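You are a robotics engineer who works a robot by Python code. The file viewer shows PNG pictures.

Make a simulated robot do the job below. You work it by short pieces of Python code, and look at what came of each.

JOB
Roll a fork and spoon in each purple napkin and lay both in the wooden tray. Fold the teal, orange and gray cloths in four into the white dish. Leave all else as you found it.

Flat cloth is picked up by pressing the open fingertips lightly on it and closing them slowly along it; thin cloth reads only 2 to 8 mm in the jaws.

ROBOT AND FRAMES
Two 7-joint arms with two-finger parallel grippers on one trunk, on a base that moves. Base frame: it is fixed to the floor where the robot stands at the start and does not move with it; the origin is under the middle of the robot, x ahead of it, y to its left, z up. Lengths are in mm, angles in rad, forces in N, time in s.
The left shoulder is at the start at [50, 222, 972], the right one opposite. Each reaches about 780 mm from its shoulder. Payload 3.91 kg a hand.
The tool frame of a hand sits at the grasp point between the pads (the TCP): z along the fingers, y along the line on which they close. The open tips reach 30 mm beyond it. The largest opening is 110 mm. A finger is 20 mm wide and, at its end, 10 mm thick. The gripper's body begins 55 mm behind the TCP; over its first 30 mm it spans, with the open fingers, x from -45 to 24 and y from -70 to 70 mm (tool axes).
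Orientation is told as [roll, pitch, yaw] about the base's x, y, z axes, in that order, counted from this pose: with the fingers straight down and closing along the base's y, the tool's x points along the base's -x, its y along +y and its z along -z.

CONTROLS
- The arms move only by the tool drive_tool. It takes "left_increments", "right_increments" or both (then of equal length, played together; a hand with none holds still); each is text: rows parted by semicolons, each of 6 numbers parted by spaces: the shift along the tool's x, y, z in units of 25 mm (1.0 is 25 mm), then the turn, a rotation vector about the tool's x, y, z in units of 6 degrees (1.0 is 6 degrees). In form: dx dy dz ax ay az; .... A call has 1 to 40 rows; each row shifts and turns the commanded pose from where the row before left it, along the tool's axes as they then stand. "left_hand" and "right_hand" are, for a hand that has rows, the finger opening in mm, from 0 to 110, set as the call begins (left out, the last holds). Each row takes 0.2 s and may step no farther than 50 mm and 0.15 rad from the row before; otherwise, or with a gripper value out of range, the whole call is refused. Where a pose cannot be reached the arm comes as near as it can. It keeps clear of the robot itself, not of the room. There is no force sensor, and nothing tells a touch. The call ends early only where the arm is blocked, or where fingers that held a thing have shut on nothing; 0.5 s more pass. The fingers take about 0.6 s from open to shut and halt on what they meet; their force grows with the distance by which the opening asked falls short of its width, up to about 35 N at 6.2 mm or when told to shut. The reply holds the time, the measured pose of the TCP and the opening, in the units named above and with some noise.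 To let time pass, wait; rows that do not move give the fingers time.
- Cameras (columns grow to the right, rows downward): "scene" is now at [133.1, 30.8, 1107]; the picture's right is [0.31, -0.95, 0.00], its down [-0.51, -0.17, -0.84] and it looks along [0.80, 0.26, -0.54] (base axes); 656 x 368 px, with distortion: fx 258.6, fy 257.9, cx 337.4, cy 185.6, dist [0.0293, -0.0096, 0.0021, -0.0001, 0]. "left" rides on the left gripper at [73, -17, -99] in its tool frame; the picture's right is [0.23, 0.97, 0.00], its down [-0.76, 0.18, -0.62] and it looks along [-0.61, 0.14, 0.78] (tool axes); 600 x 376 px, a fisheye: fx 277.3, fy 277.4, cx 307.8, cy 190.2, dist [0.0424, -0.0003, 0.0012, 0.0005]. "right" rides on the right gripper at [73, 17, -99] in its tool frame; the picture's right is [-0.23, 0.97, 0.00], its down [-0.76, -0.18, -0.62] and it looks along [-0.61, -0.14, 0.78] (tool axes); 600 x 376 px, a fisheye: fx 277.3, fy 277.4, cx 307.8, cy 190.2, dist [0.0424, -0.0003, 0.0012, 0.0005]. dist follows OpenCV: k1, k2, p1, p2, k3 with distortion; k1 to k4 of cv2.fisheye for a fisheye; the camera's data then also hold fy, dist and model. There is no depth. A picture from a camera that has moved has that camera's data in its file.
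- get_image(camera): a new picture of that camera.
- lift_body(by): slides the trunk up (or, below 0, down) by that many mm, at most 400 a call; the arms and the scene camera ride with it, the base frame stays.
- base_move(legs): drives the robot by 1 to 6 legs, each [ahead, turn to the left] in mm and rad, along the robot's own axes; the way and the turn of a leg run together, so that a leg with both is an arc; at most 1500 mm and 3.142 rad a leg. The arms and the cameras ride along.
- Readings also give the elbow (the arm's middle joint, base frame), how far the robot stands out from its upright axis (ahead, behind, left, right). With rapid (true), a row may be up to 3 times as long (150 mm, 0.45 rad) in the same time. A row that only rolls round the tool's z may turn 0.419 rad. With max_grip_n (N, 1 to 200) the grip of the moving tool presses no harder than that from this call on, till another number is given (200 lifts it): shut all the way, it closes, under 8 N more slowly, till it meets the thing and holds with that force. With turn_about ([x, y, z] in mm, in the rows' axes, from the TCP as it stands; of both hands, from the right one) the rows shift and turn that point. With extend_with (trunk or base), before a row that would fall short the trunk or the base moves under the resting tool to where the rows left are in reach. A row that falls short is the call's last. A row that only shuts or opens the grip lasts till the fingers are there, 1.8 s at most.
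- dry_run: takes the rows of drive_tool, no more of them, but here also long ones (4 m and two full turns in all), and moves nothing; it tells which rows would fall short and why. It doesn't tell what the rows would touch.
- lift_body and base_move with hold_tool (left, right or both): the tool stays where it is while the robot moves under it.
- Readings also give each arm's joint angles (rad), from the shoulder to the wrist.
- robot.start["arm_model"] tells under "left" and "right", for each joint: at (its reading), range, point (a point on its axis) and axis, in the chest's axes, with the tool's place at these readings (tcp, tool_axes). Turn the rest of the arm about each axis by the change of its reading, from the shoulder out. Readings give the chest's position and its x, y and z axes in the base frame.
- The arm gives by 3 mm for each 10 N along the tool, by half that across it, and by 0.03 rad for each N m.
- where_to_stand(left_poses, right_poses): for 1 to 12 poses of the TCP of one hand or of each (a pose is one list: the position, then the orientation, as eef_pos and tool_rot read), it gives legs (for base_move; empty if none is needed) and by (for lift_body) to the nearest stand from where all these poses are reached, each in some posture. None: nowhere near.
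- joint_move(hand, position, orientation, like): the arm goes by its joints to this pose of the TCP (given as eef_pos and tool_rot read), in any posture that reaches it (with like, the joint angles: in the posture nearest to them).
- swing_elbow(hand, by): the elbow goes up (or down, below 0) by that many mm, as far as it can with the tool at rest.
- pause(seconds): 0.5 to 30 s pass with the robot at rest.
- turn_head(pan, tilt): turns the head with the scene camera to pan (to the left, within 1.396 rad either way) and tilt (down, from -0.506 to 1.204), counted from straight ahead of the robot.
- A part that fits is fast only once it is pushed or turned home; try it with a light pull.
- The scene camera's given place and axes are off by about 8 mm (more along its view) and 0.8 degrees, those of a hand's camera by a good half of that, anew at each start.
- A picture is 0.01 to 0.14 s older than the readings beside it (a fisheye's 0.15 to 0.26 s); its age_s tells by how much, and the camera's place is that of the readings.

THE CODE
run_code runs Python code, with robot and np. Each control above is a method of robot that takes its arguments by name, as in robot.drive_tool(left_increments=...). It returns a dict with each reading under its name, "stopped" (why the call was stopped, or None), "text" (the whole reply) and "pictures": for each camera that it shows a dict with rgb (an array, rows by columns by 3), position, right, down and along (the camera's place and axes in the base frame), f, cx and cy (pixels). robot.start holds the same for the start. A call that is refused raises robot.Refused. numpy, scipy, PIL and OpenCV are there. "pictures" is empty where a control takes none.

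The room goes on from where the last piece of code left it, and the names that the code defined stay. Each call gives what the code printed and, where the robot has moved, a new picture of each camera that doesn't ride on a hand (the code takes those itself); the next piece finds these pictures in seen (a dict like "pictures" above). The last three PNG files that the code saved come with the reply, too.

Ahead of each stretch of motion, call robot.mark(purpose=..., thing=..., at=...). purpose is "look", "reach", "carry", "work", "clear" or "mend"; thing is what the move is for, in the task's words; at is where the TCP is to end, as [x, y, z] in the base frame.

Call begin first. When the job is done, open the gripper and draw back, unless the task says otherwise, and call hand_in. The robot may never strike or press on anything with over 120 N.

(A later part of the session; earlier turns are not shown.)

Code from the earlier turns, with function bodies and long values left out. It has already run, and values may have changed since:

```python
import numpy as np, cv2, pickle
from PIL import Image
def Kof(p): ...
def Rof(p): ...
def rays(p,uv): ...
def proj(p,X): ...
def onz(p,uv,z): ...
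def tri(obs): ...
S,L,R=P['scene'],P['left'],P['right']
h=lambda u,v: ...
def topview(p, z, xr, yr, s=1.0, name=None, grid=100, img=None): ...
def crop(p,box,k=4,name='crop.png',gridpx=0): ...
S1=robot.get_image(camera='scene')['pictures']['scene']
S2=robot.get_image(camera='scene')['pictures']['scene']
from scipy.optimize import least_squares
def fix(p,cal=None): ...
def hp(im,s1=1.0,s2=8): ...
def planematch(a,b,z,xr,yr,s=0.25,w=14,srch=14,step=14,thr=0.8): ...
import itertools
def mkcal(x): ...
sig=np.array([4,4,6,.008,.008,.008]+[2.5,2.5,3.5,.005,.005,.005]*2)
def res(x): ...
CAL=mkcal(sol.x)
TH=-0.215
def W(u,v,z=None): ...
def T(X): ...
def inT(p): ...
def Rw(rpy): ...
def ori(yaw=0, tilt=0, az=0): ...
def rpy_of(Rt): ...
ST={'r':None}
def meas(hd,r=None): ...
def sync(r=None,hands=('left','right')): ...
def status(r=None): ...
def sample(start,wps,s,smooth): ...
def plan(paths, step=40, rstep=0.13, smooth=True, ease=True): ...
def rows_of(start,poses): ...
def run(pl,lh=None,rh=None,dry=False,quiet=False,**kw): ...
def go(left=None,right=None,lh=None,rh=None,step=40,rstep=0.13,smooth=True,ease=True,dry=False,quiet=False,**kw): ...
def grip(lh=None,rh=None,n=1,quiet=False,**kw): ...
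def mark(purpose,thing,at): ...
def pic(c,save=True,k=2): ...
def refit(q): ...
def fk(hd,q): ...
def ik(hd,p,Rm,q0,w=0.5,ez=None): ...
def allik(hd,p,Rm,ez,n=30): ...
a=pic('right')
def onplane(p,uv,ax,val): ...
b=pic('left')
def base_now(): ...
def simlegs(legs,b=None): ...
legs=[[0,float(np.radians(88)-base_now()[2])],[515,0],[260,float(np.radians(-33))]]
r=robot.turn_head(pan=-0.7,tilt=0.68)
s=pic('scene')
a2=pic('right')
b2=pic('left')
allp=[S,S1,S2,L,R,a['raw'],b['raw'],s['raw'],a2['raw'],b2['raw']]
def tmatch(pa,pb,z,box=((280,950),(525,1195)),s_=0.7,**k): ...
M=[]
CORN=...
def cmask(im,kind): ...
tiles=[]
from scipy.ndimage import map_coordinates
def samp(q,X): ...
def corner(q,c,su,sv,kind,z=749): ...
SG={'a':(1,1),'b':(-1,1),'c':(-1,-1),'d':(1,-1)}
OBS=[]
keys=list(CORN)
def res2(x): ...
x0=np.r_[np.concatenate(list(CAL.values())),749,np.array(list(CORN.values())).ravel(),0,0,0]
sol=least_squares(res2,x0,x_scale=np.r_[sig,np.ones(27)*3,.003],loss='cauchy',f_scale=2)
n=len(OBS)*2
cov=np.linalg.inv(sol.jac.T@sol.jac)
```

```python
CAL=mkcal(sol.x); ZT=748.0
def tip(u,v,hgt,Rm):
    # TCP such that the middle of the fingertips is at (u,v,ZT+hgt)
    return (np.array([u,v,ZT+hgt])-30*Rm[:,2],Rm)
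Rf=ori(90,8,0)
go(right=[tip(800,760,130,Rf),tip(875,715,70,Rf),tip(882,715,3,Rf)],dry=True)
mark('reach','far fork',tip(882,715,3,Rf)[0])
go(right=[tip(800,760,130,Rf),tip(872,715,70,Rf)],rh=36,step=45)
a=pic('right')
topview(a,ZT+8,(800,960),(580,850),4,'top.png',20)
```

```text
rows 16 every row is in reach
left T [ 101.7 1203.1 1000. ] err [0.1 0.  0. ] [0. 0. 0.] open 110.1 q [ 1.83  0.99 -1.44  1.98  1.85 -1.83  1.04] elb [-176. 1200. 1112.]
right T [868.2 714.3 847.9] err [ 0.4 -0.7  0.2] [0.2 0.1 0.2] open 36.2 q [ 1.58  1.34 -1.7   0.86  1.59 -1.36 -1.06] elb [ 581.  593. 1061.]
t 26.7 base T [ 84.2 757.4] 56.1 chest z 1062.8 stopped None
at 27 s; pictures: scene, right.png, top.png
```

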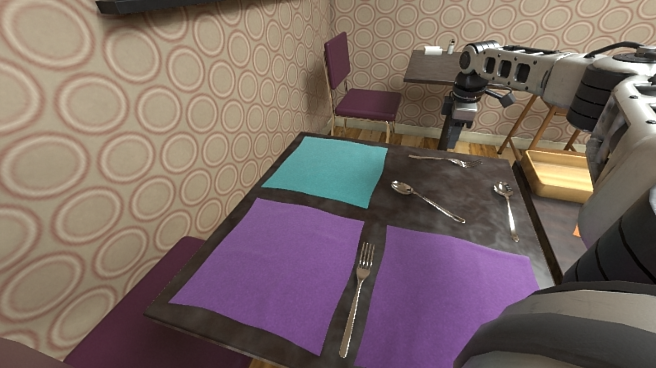

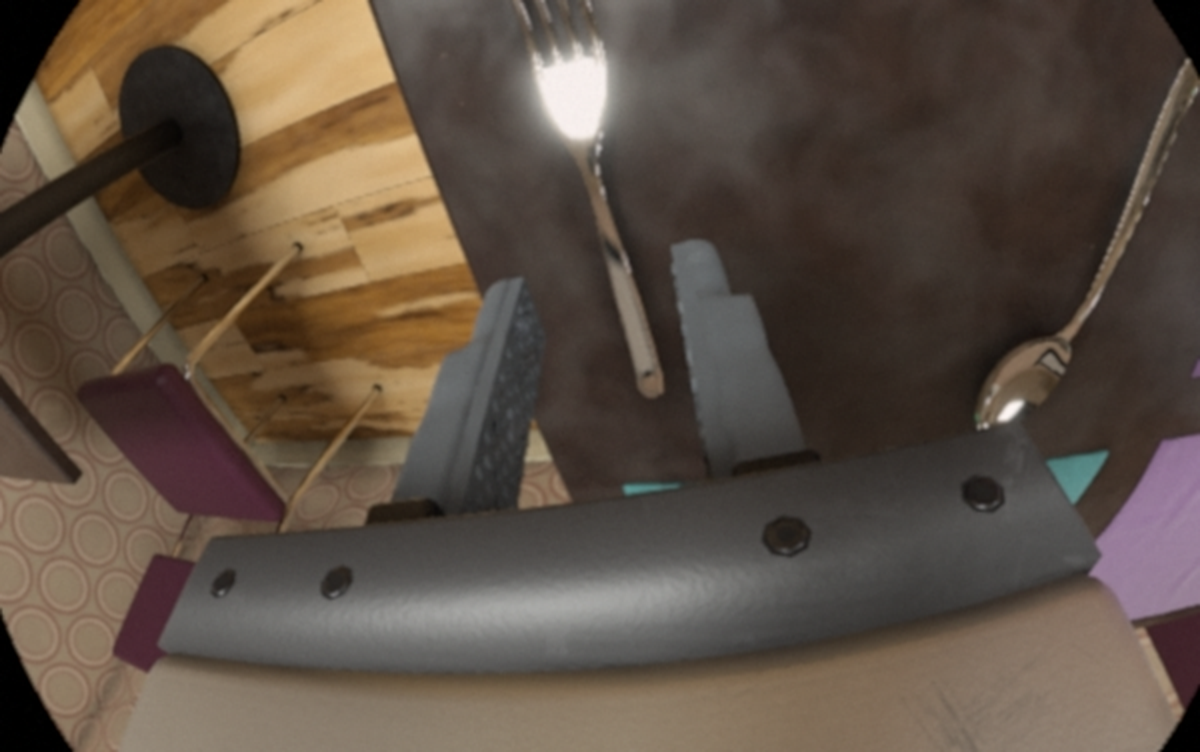

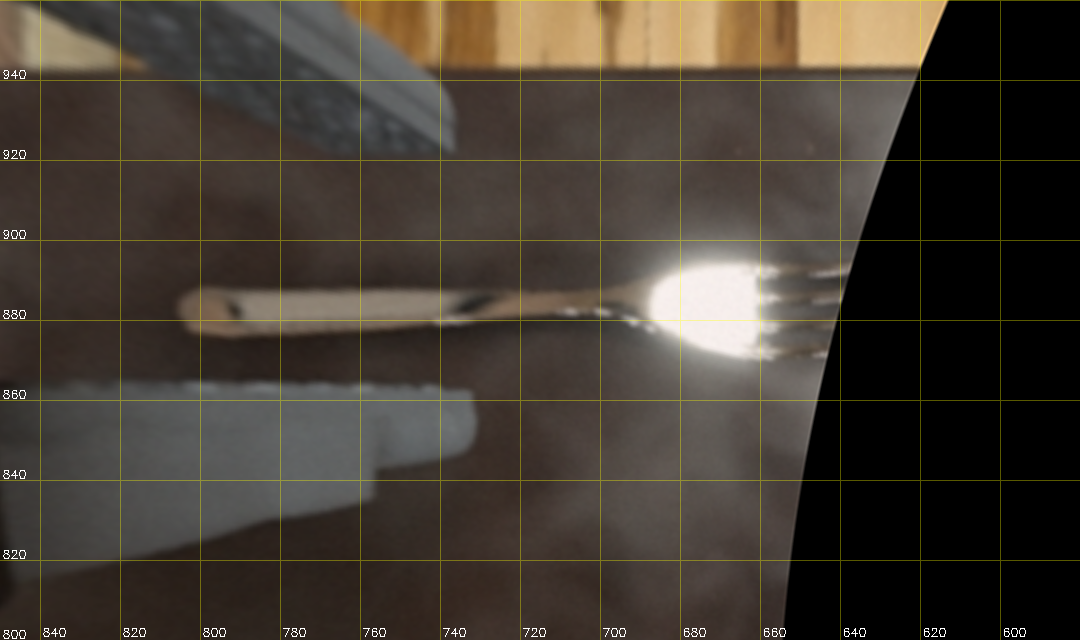

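```python
def fingers(hd,st=None):
    st=st or ST['r']; p,Rm=meas(hd,st); o=st[hd+'_opening']/2
    return [[p+Rm@np.array([x,sg*(o+y),30]) for x,y in((10,0),(10,10),(-10,10),(-10,0))] for sg in(1,-1)]
def overlay(q,polys,name,k=3,box=None,col=(0,255,0)):
    H,Wd=q['rgb'].shape[:2]; x0,y0,x1,y1=box or(0,0,Wd,H)
    im=cv2.resize(q['rgb'][y0:y1,x0:x1],None,fx=k,fy=k,interpolation=cv2.INTER_CUBIC)
    for pl in polys:
        uv=(proj(q,np.array(pl))-[x0,y0]+.5)*k
        cv2.polylines(im,[np.int32(uv.round())],len(pl)>2,col,1)
    Image.fromarray(im).save(name)
overlay(a,fingers('right'),'ov.png',6,(200,90,420,230))
Rf=ori(90,4,0)
go(right=[tip(883,712,25,Rf),tip(883,712,4,Rf)],dry=True)
```

```text
rows 2 every row is in reach
at 27 s; pictures: scene, ov.png
```

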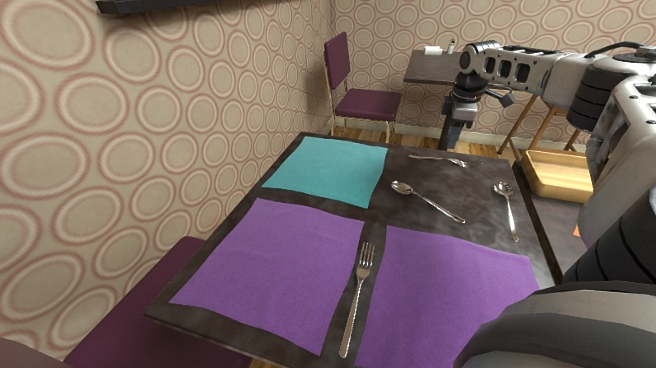

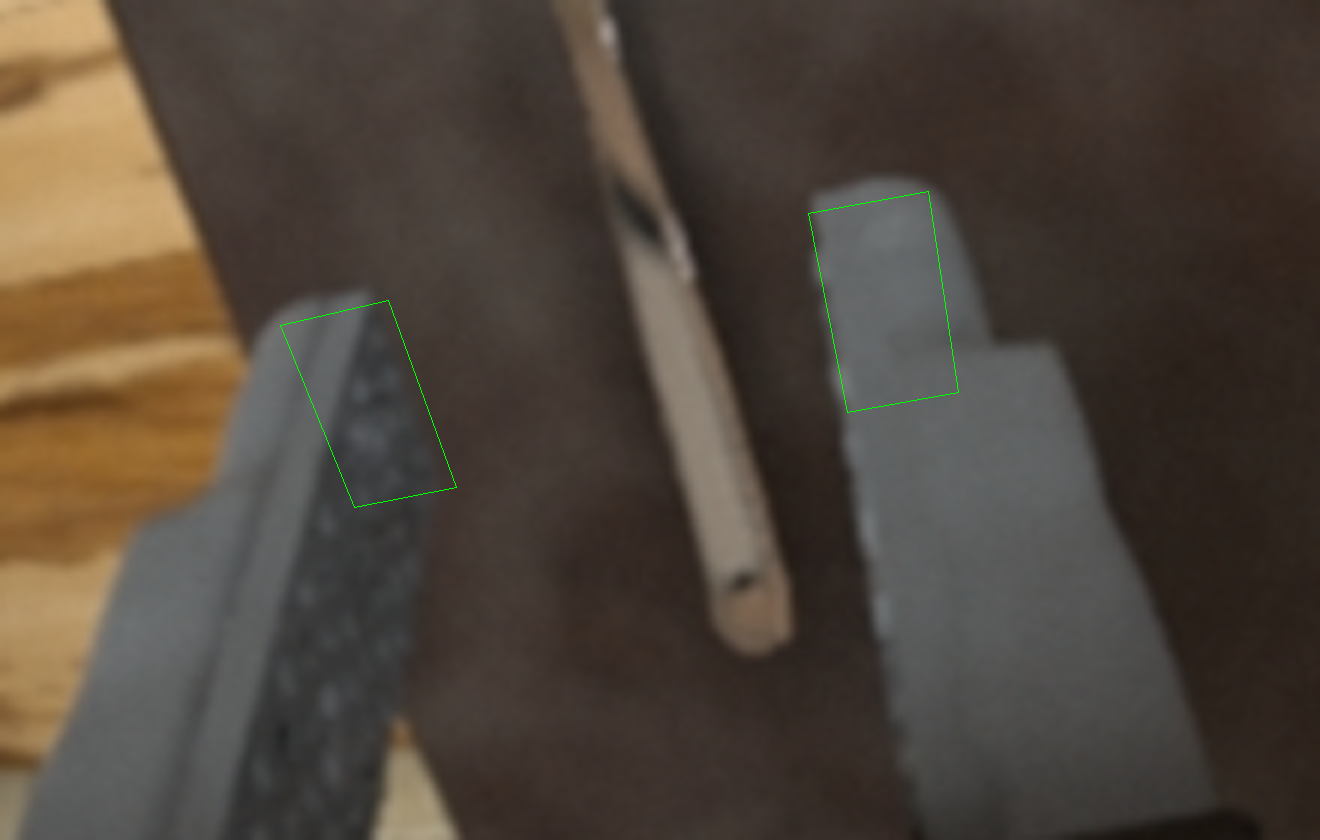

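```python
go(right=[tip(883,712,25,Rf),tip(883,712,3.5,Rf)],step=25)
grip(rh=0,max_grip_n=20)
mark('carry','fork to the right purple napkin',(490,680,790))
go(right=[tip(875,712,40,Rf),tip(760,760,110,ori(100))],step=35)
a=pic('right')
```

```text
left T [ 101.4 1203.  1000.1] err [-0.2 -0.   0.1] [0. 0. 0.] open 110.1 q [ 1.83  0.99 -1.44  1.98  1.85 -1.83  1.04] elb [-176. 1200. 1112.]
right T [880.3 711.5 781.9] err [-0.6 -0.5  0.5] [-0.1 -0.  -0.2] open 36.2 q [ 1.34  1.12 -1.65  0.43  1.77 -1.29 -1.29] elb [ 590.  654. 1027.]
t 27.9 base T [ 84.2 757.4] 56.1 chest z 1062.9 stopped None
left T [ 101.7 1203.1 1000. ] err [0.1 0.  0. ] [0. 0. 0.] open 110.1 q [ 1.83  0.99 -1.44  1.98  1.85 -1.83  1.04] elb [-176. 1200. 1112.]
right T [880.8 711.8 781.8] err [-0.1 -0.2  0.4] [-0.1  0.1 -0.2] open 6.1 q [ 1.34  1.11 -1.65  0.42  1.77 -1.3  -1.29] elb [ 590.  655. 1027.]
t 29.4 base T [ 84.2 757.4] 56.1 chest z 1062.8 stopped None
left T [ 101.8 1203.  1000. ] err [ 0.2 -0.1  0. ] [0. 0. 0.] open 110.1 q [ 1.83  0.99 -1.44  1.98  1.85 -1.83  1.04] elb [-176. 1200. 1112.]
right T [760.  759.9 888.3] err [-0.  -0.1  0.3] [-0.2  0.1 -0.1] open 6.1 q [ 1.6   1.5  -1.56  1.4   1.56 -1.62 -0.85] elb [ 564.  549. 1065.]
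t 31.4 base T [ 84.2 757.4] 56.1 chest z 1062.8 stopped None
at 31 s; pictures: scene, right.png
```

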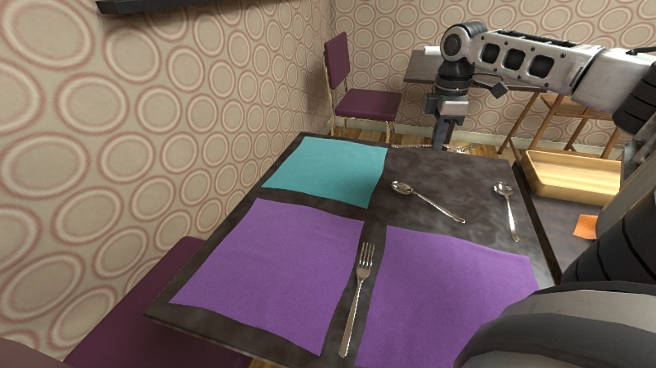

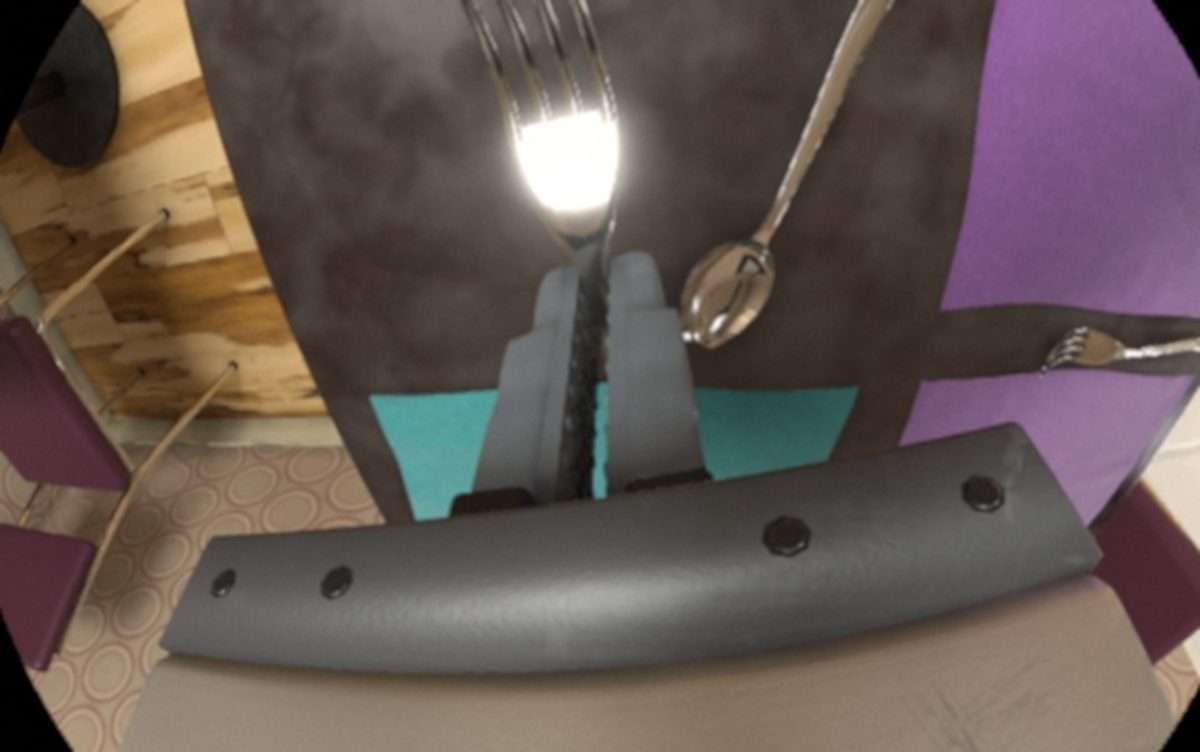

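```python
aA=a; sA=pic('scene',save=False)
go(right=[tip(585,700,90,ori(90))],step=45)
r=robot.base_move(legs=[[38,float(-base_now()[2])]],hold_tool='right'); sync(r); status()
r=robot.turn_head(pan=0.0,tilt=0.85); sync(r)
s=pic('scene')
topview(s,749,(250,1000),(480,1250),1.3,'top.png',50)
```

```text
left T [ 101.7 1203.1  999.8] err [ 0.1  0.  -0.2] [0. 0. 0.] open 110.1 q [ 1.84  0.99 -1.44  1.98  1.85 -1.83  1.04] elb [-176. 1200. 1112.]
right T [584.5 700.2 868.4] err [-0.5  0.2  0.4] [-0.1 -0.2 -0.2] open 6.1 q [ 1.57  2.   -1.58  2.24  1.56 -1.56 -0.34] elb [ 469.  435. 1062.]
t 33.1 base T [ 84.2 757.4] 56.1 chest z 1061.9 stopped None
left T [ 491.5 1010.   999.6] err [0. 0. 0.] [0. 0. 0.] open 110.1 q [ 1.83  0.98 -1.44  1.98  1.85 -1.83  1.04] elb [ 333. 1237. 1111.]
right T [584.5 702.8 867.8] err [0. 0. 0.] [0. 0. 0.] open 6.1 q [ 1.57  0.44 -1.58  1.56  1.57 -1.56 -0.44] elb [ 445.  449. 1062.]
t 41.7 base T [114.4 774.5] 0.6 chest z 1063.0 stopped None
at 43 s; pictures: scene, scene.png, top.png
```

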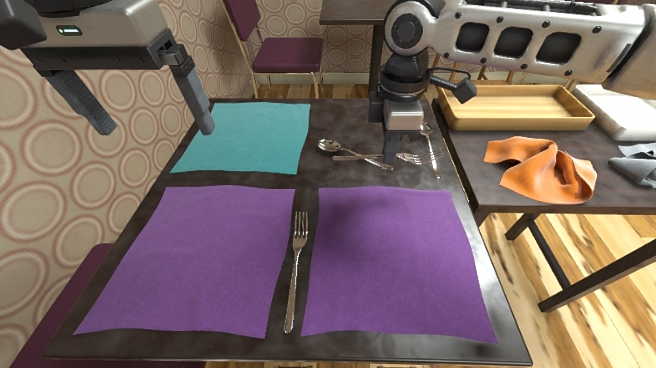

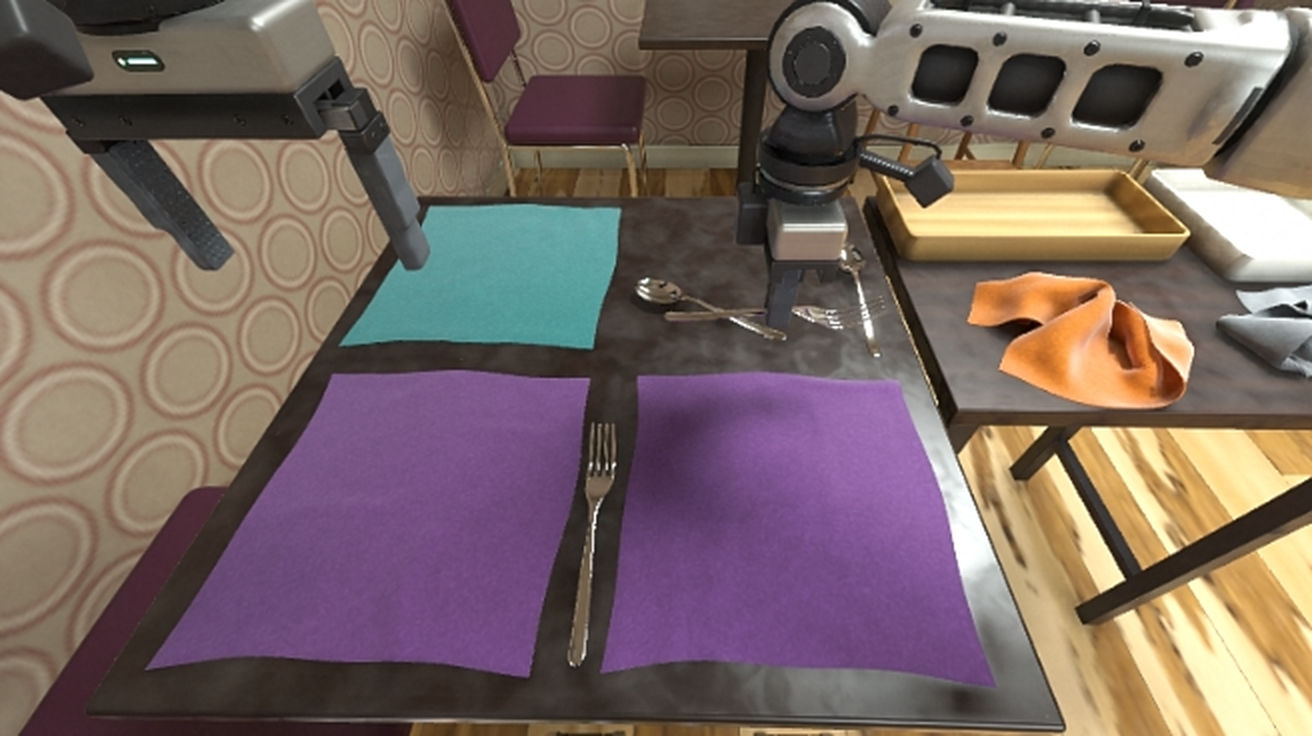

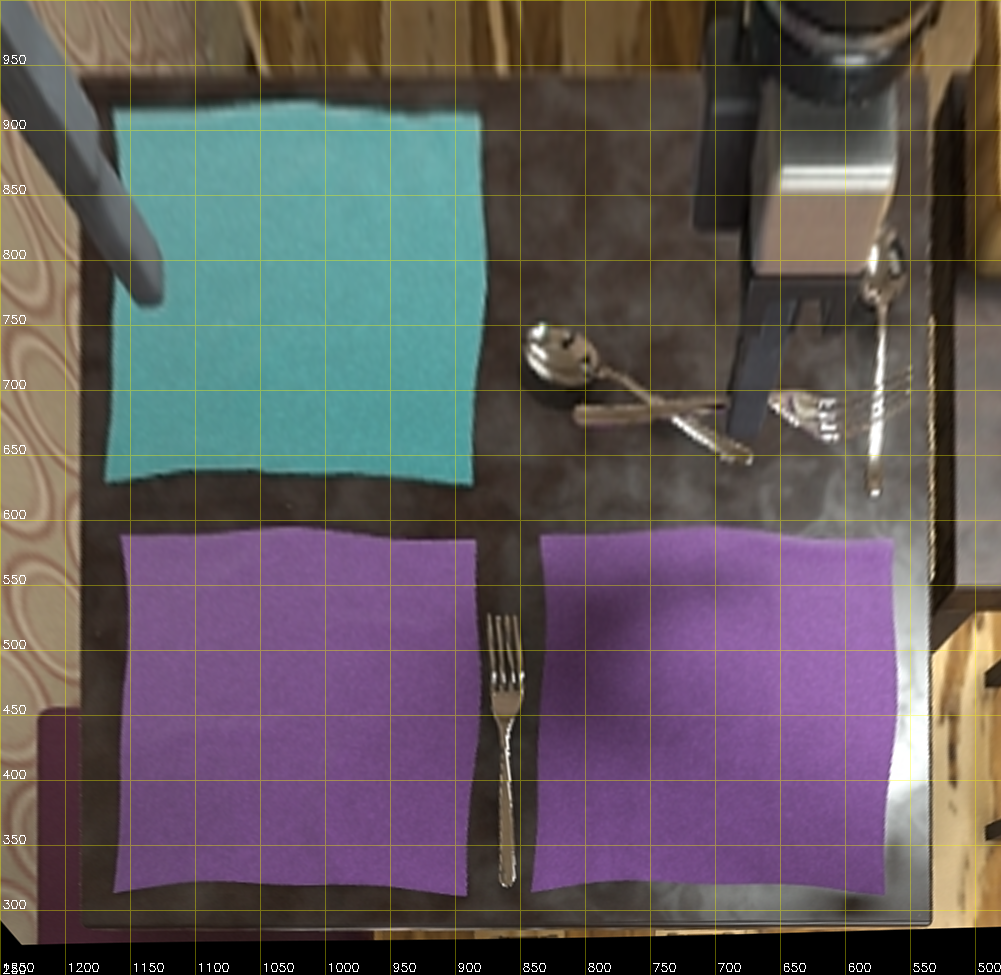

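```python
sB=s
R90=ori(90)
mark('carry','fork onto the right purple napkin',tip(503,697,6,R90)[0])
go(right=[tip(510,697,35,R90),tip(503,697,6.5,R90)],left=[tip(450,965,140,ori(0)),tip(435,940,110,ori(0))],lh=24,step=[35,20])
grip(rh=30,quiet=True)
topview(sA,ZT+10,(600,860),(520,880),3,'top.png',20)
topview(sB,ZT+10,(600,860),(520,880),3,'top1.png',20)
topview(aA,ZT+10,(600,860),(520,880),3,'top2.png',20)
```

```text
left T [434.4 940.2 887.7] err [-0.6  0.2 -0.3] [-0.2  0.1  0.3] open 24.2 q [ 1.63  0.89 -1.58  2.28  1.63 -1.58  1.39] elb [ 361. 1220. 1075.]
right T [502.8 697.1 784.6] err [-0.2  0.1  0.1] [0.2 0.  0.2] open 6.1 q [ 1.42  0.54 -1.7   1.89  1.39 -1.42 -0.19] elb [ 430.  421. 1022.]
t 45.0 base T [114.4 774.5] 0.6 chest z 1063.0 stopped None
at 46 s; pictures: scene, top.png, top1.png, top2.png
```

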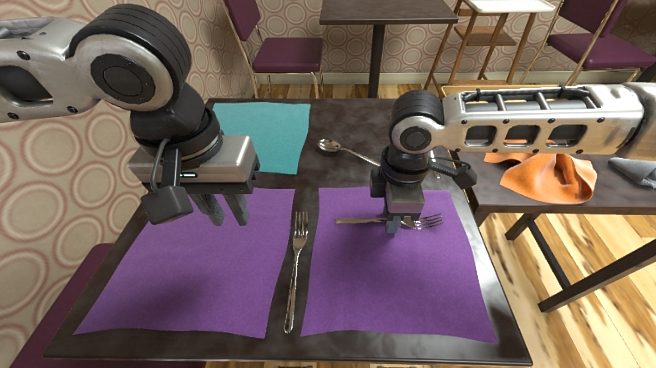

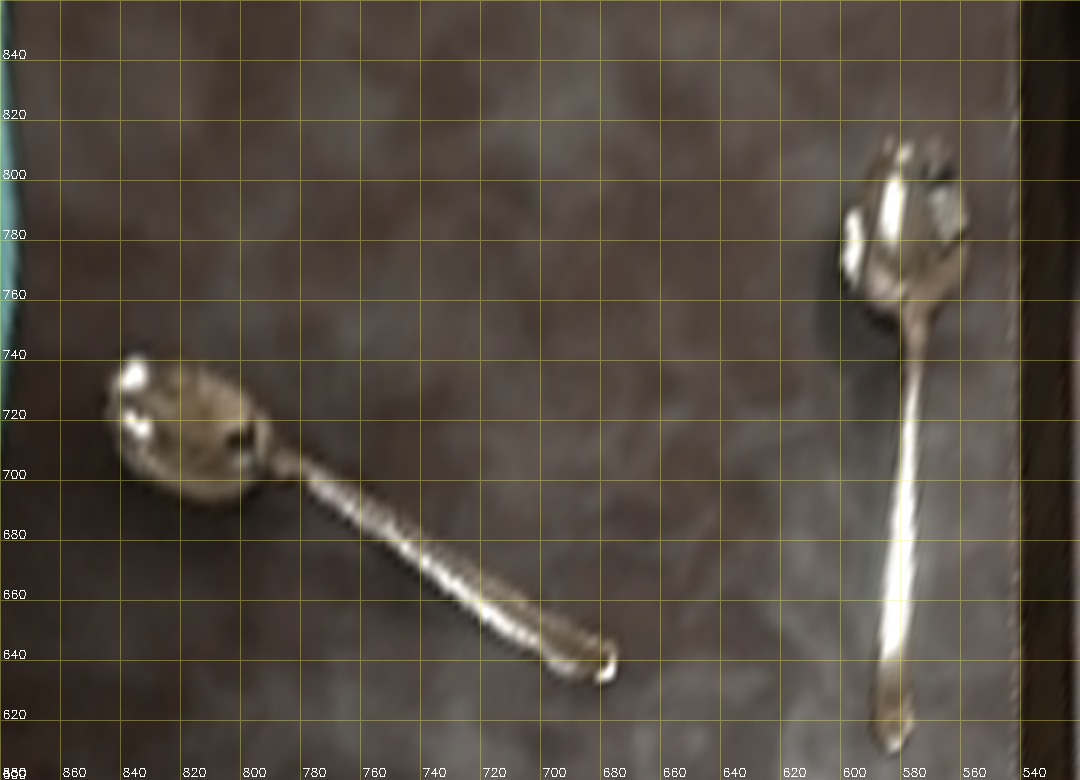

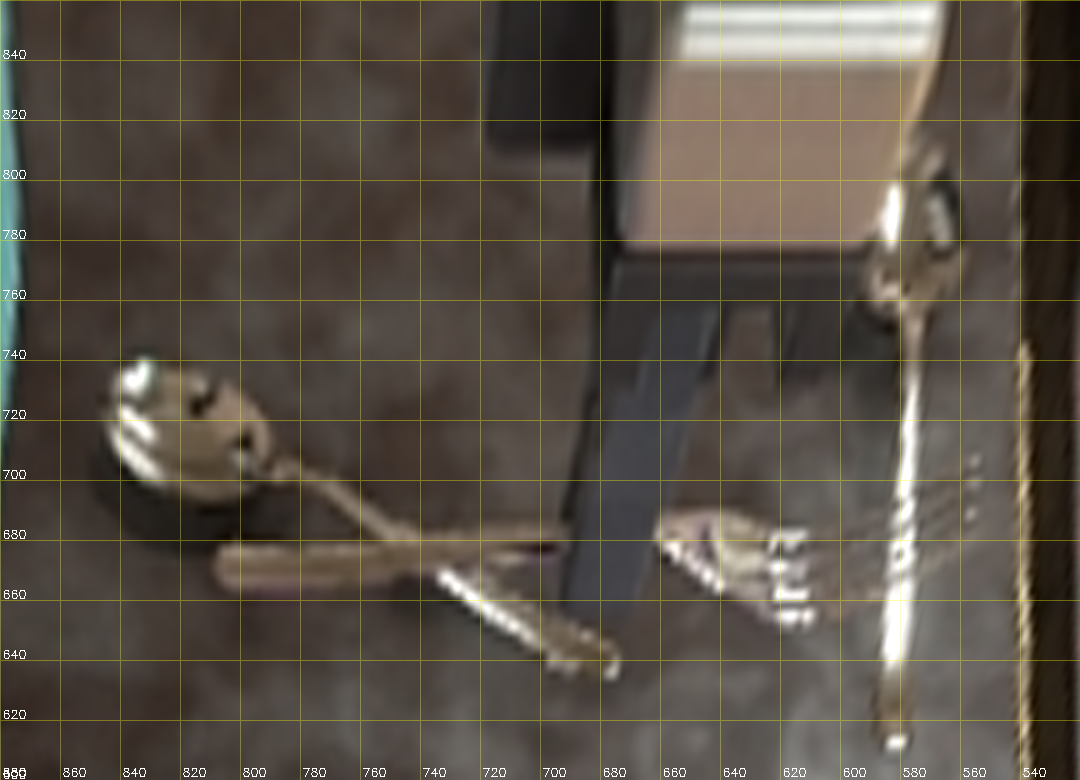

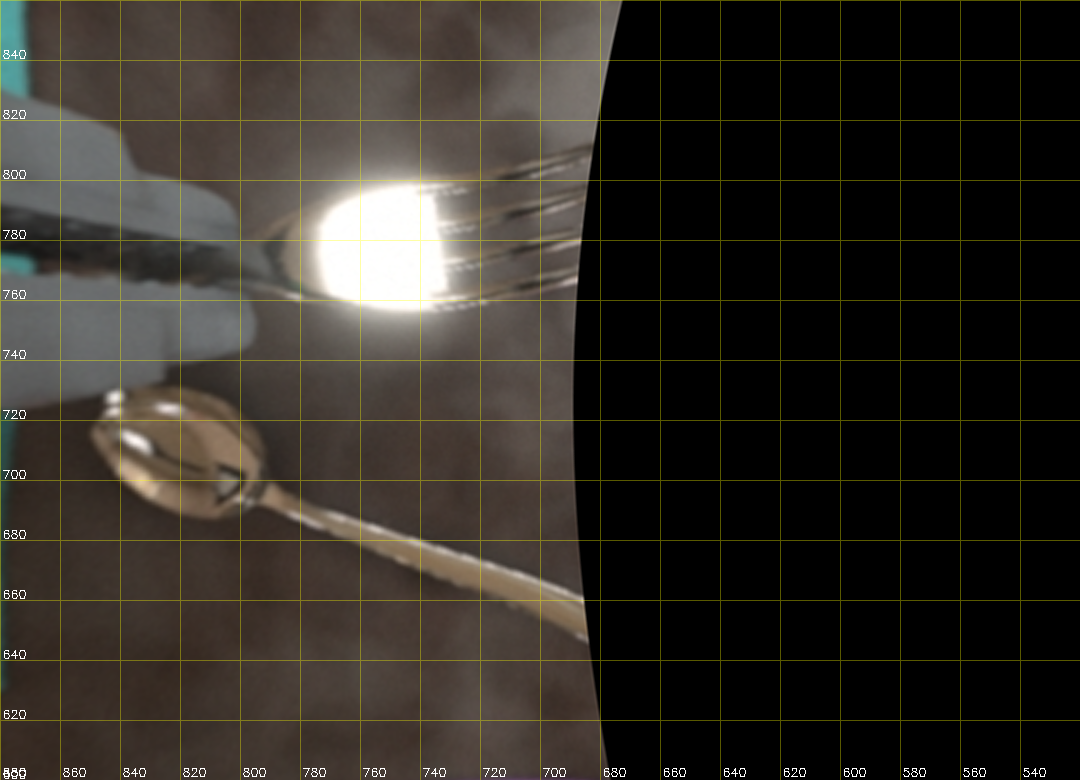

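```python
mark('reach','spoon and second fork',tip(728,583,50,ori(182))[0])
go(right=[tip(503,697,45,R90),tip(620,630,85,ori(140)),tip(726,583,55,ori(182))],
   left=[tip(433,935,108,ori(0)),tip(424,890,85,ori(0)),tip(418,860,45,ori(0))],step=45,rstep=0.14)
a=pic('right',save=False); b=pic('left',save=False)
topview(a,ZT+15,(600,830),(520,650),3,'top.png',20)
topview(b,ZT+10,(300,540),(790,930),3,'top1.png',20)
```

```text
left T [418.3 859.6 823.2] err [ 0.3 -0.4  0.2] [-0.2  0.1  0.3] open 24.2 q [ 1.48  0.58 -1.68  2.22  1.42 -1.49  1.64] elb [ 418. 1148. 1038.]
right T [726.1 583.1 832.9] err [ 0.1  0.1 -0.1] [-0.   0.3  0. ] open 30.1 q [ 1.5   0.31 -1.57  0.71  1.54 -1.51 -2.76] elb [ 456.  486. 1042.]
t 49.2 base T [114.4 774.5] 0.6 chest z 1063.3 stopped None
at 49 s; pictures: scene, top.png, top1.png
```

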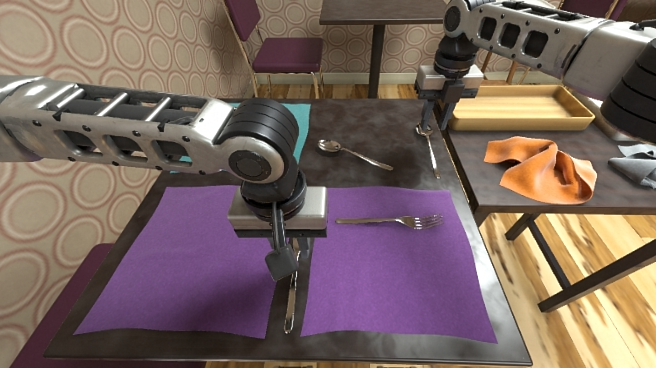

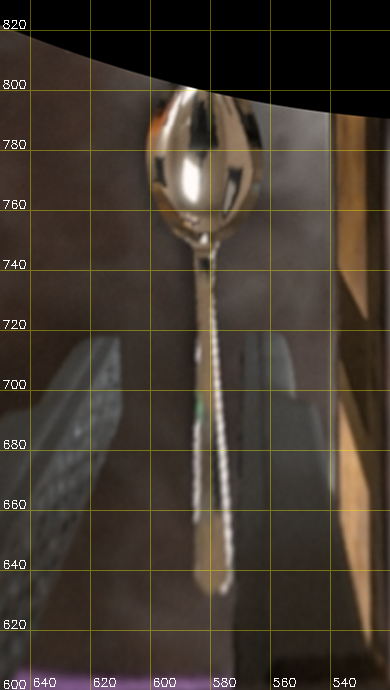

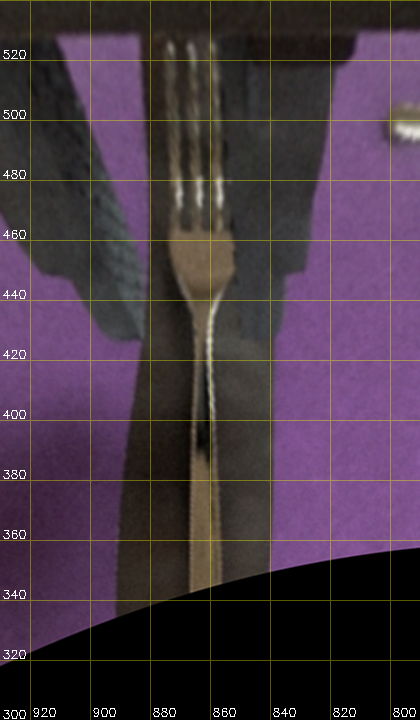

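```python
go(right=[tip(722,581.5,8,ori(181.5))],left=[tip(418,862,3.5,ori(0))],step=20,quiet=True)
grip(lh=0,rh=0,max_grip_n=20)
mark('carry','spoon onto the right napkin, fork onto the left napkin',tip(503,692,16,R90)[0])
pathR=[tip(718,584,45,ori(178)),tip(620,630,75,ori(135)),tip(506,692,50,R90)]
pathL=[tip(420,868,45,ori(3)),tip(455,950,70,ori(45)),tip(500,1022,45,R90)]
go(right=pathR,left=pathL,dry=True)
go(right=pathR,left=pathL,step=40,rstep=0.14)
a=pic('right'); s=pic('scene',save=False)
topview(s,ZT+5,(400,620),(540,1200),2,'top.png',20)
```

```text
left T [418.  862.1 781.3] err [-0.   0.1 -0.2] [-0.2  0.1  0.3] open 6.2 q [ 1.4   0.58 -1.74  2.18  1.3  -1.44  1.63] elb [ 415. 1148. 1015.]
right T [722.3 581.6 786.1] err [0.3 0.1 0.1] [-0.   0.2 -0.1] open 5.4 q [ 1.42  0.3  -1.57  0.7   1.51 -1.43 -2.76] elb [ 454.  487. 1018.]
t 52.1 base T [114.4 774.5] 0.6 chest z 1063.3 stopped None
rows 14 every row is in reach
left T [ 500.7 1022.6  823.5] err [0.7 0.6 0.5] [0.  0.  0.2] open 6.2 q [ 1.48  1.05 -1.63  2.03  1.47 -1.46  2.55] elb [ 323. 1248. 1046.]
right T [505.7 691.8 828.2] err [-0.3 -0.2  0.2] [0.2 0.  0. ] open 5.4 q [ 1.5   0.57 -1.64  1.92  1.48 -1.49 -0.2 ] elb [ 429.  414. 1043.]
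t 55.4 base T [114.4 774.5] 0.6 chest z 1062.5 stopped None
at 55 s; pictures: scene, right.png, top.png
```

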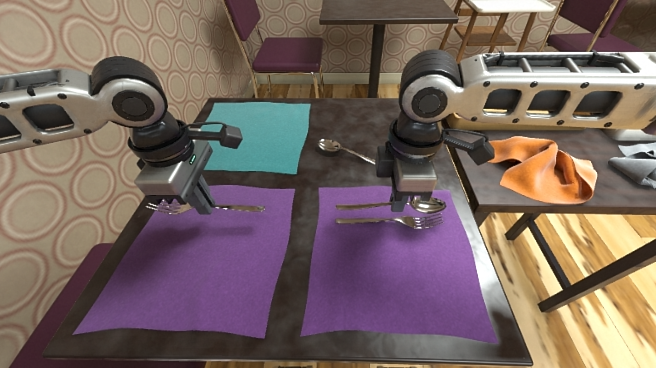

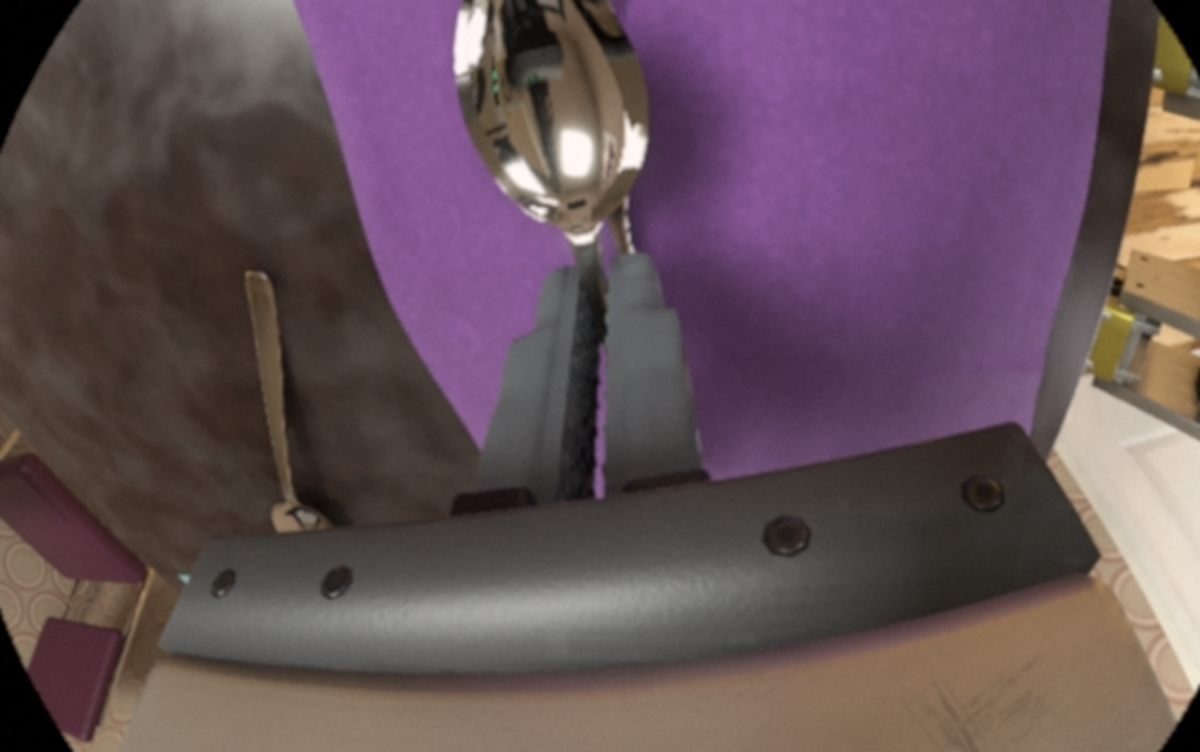

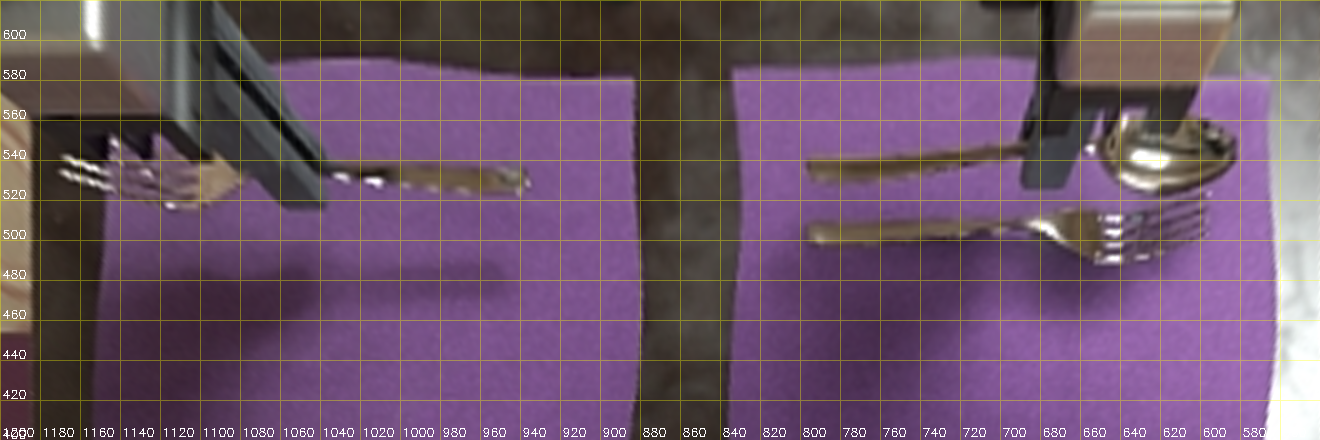

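```python
go(right=[tip(503,701,28,R90),tip(503,701,16,R90)],left=[tip(503,1023,20,R90),tip(503,1023,6.5,R90)],step=[22,12],quiet=True)
grip(lh=30,rh=30,quiet=True)
mark('reach','last spoon',tip(688,768,50,ori(68))[0])
Rs=ori(68,5,-22)
pathR=[tip(503,701,55,R90),tip(520,620,95,R90),tip(540,520,110,R90)]
pathL=[tip(503,1023,45,R90),tip(600,900,85,ori(78)),tip(683,768,55,Rs)]
go(right=pathR,left=pathL+[],dry=True)
go(right=pathR,left=pathL,step=45)
b=pic('left',save=False); s=pic('scene',save=False)
topview(s,ZT+5,(400,620),(540,1200),2,'top.png',20)
topview(b,ZT+15,(620,760),(660,870),3,'top1.png',20)
```

```text
rows 11 every row is in reach
left T [680.9 768.7 833.4] err [ 0.3 -0.3  0.5] [-0.1  0.1  0.2] open 30.2 q [ 1.49 -0.03 -1.57  0.81  1.48 -1.43  2.02] elb [ 458.  974. 1041.]
right T [539.9 520.  888.2] err [-0.1 -0.   0.2] [-0.2 -0.   0.1] open 30.6 q [ 1.59  1.03 -1.55  1.89  1.59 -1.6  -0.7 ] elb [ 340.  312. 1069.]
t 59.8 base T [114.4 774.5] 0.6 chest z 1065.9 stopped None
at 60 s; pictures: scene, top.png, top1.png
```

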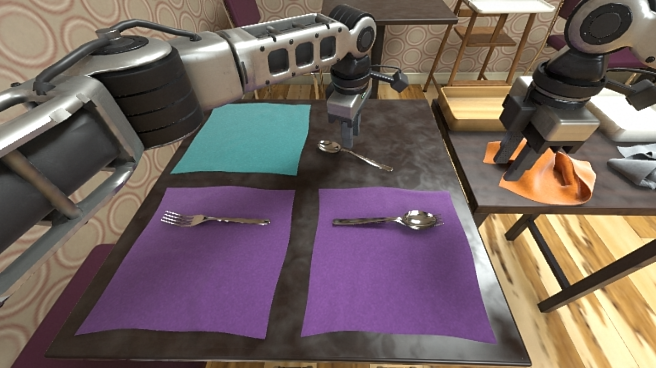

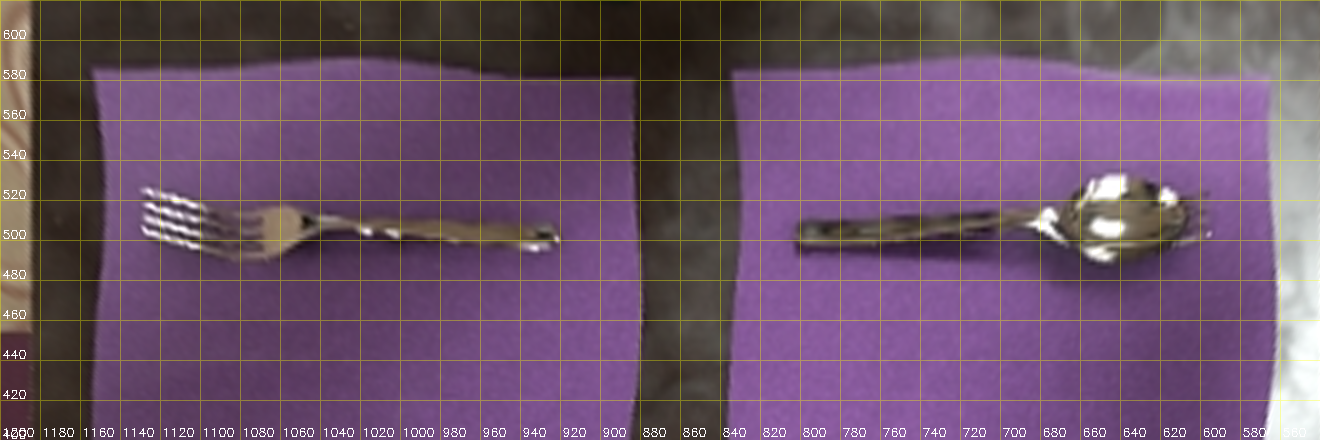

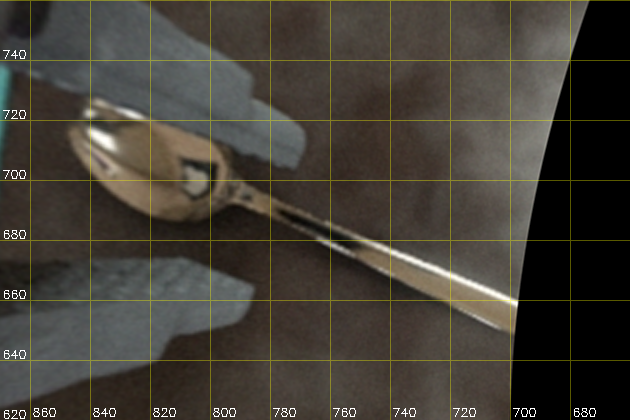

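```python
Rs=ori(65.5,3,-24.5)
go(left=[tip(684,766.5,8,Rs)],step=20,quiet=True)
grip(lh=0,max_grip_n=20)
mark('carry','spoon onto the left napkin',tip(503,1019,16,R90)[0])
go(left=[tip(680,772,45,Rs),tip(590,900,75,ori(78)),tip(506,1015,50,R90),tip(503,1019,28,R90),tip(503,1019,16,R90)],step=[30,45,45,22,12],quiet=True)
grip(lh=30,quiet=True)
b=pic('left')
```

```text
left T [682.7 767.  786.4] err [ 0.1 -0.1  0.4] [-0.1  0.1  0. ] open 5.8 q [ 1.4  -0.1  -1.58  0.65  1.45 -1.39  1.89] elb [ 452.  950. 1016.]
right T [539.7 520.2 888. ] err [-0.3  0.2  0. ] [-0.2 -0.   0.1] open 30.6 q [ 1.59  1.02 -1.55  1.89  1.59 -1.6  -0.69] elb [ 340.  312. 1069.]
t 62.7 base T [114.4 774.5] 0.6 chest z 1065.9 stopped None
at 66 s; pictures: scene, left.png
```

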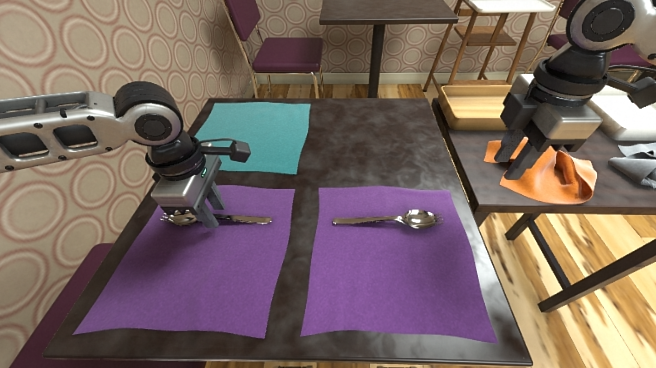

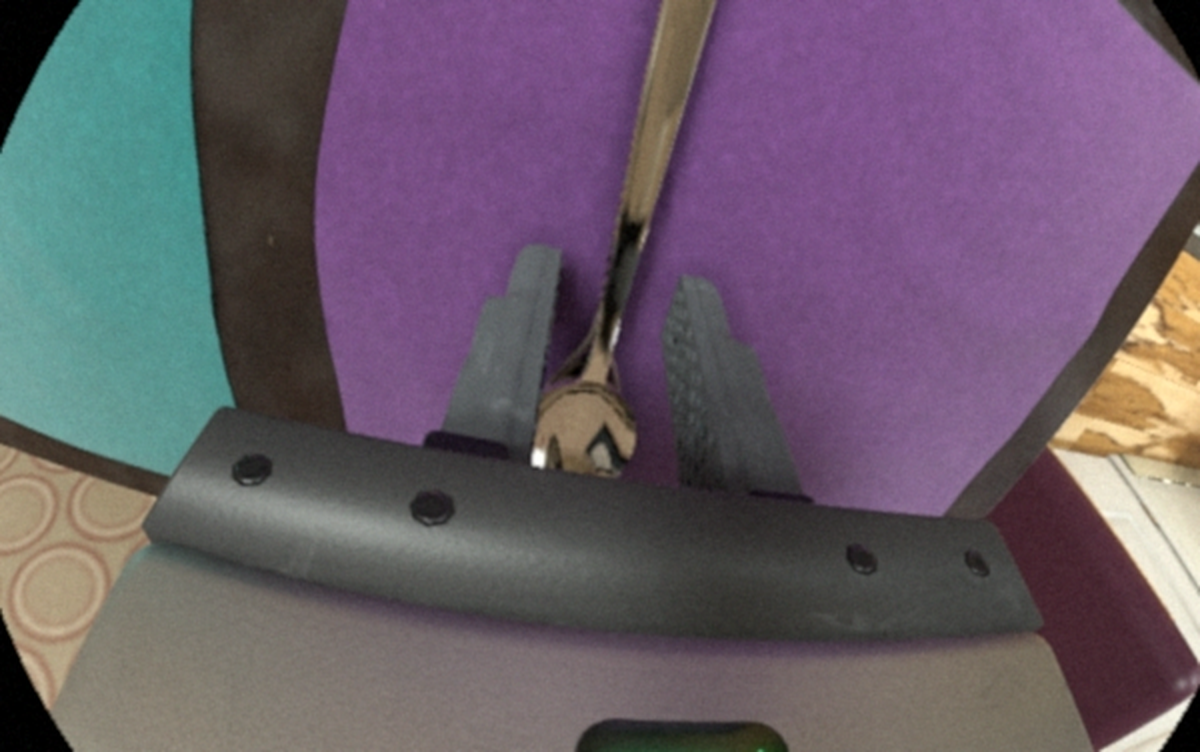

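```python
RL=ori(-90); RR=ori(90)
mark('reach','far edge of the right purple napkin',tip(563,598,0,RR)[0])
pathL=[tip(503,1019,55,R90),tip(520,940,110,ori(20)),tip(550,860,90,ori(-50)),tip(566,802,30,RL)]
pathR=[tip(542,525,108,RR),tip(550,545,95,RR),tip(558,575,65,RR),tip(563,598,30,RR)]
go(left=pathL,right=pathR,dry=True)
go(left=pathL[:1],right=pathR[:1],lh=30,rh=28,step=40,quiet=True) if False else None
go(left=pathL,right=pathR,lh=30,rh=30,step=45,rstep=0.145)
a=pic('right',save=False); b=pic('left',save=False); s=pic('scene',save=False)
i1=topview(a,ZT+1,(480,640),(540,700),3,None,20); i2=topview(b,ZT+1,(480,640),(700,860),3,None,20)
Image.fromarray(np.hstack([i2,i1])).save('top.png')
topview(s,ZT+5,(400,620),(540,1200),2,'top1.png',20)
```

```text
rows 27 every row is in reach
left T [566.5 802.  808.2] err [0.5 0.  0.2] [ 0.1  0.2 -0.2] open 29.8 q [ 1.47  0.28 -1.65  1.5   1.48 -1.46 -0.35] elb [ 450. 1064. 1031.]
right T [562.5 598.6 808.1] err [-0.5  0.6  0.1] [-0.2 -0.   0. ] open 30.6 q [ 1.45  0.76 -1.63  1.76  1.46 -1.45 -0.55] elb [ 396.  366. 1035.]
t 71.5 base T [114.4 774.5] 0.6 chest z 1062.8 stopped None
at 71 s; pictures: scene, top.png, top1.png
```

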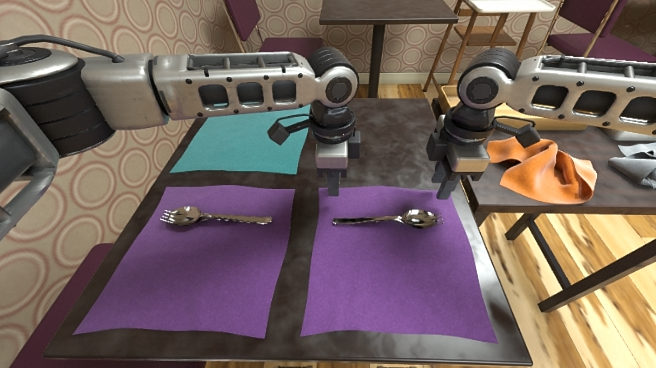

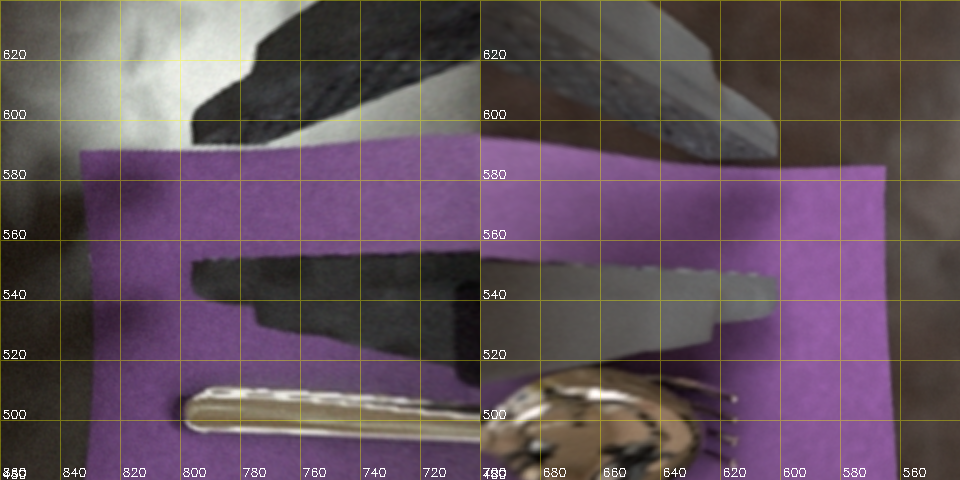

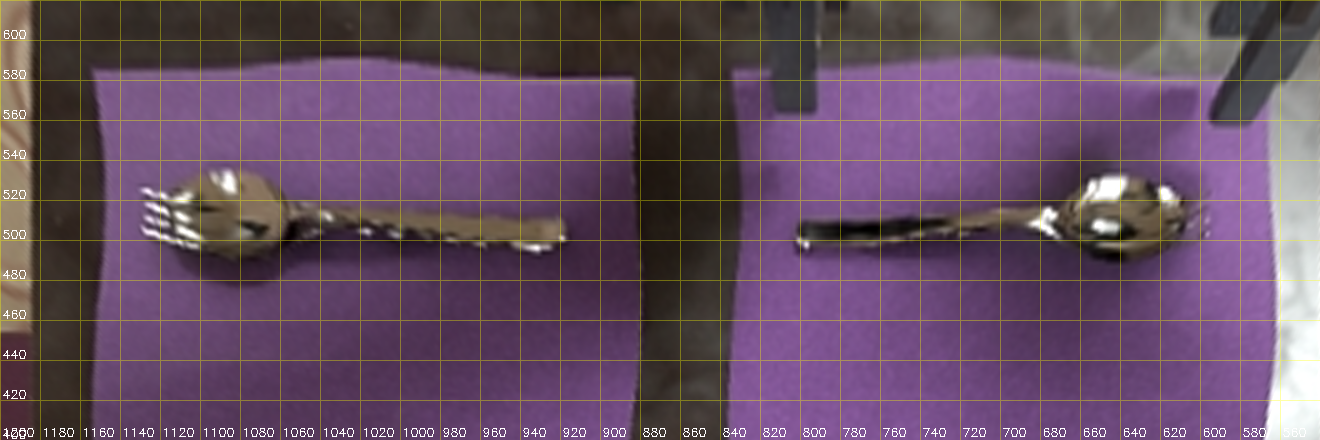

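```python
go(left=[tip(566,802,6,RL),tip(566,802,-1,RL)],right=[tip(561,598,6,RR),tip(561,598,-1,RR)],step=[20,6])
a=pic('right'); b=pic('left')
```

```text
left T [566.5 802.  780.6] err [0.5 0.  3.6] [0. 0. 0.] open 29.8 q [ 1.42  0.27 -1.67  1.47  1.44 -1.42 -0.36] elb [ 449. 1061. 1016.]
right T [561.  598.5 781.1] err [0.  0.5 4.1] [-0.2 -0.2  0. ] open 30.6 q [ 1.4   0.75 -1.65  1.74  1.41 -1.4  -0.55] elb [ 396.  368. 1022.]
t 72.4 base T [114.4 774.5] 0.6 chest z 1063.1 stopped None
at 72 s; pictures: scene, right.png, left.png
```

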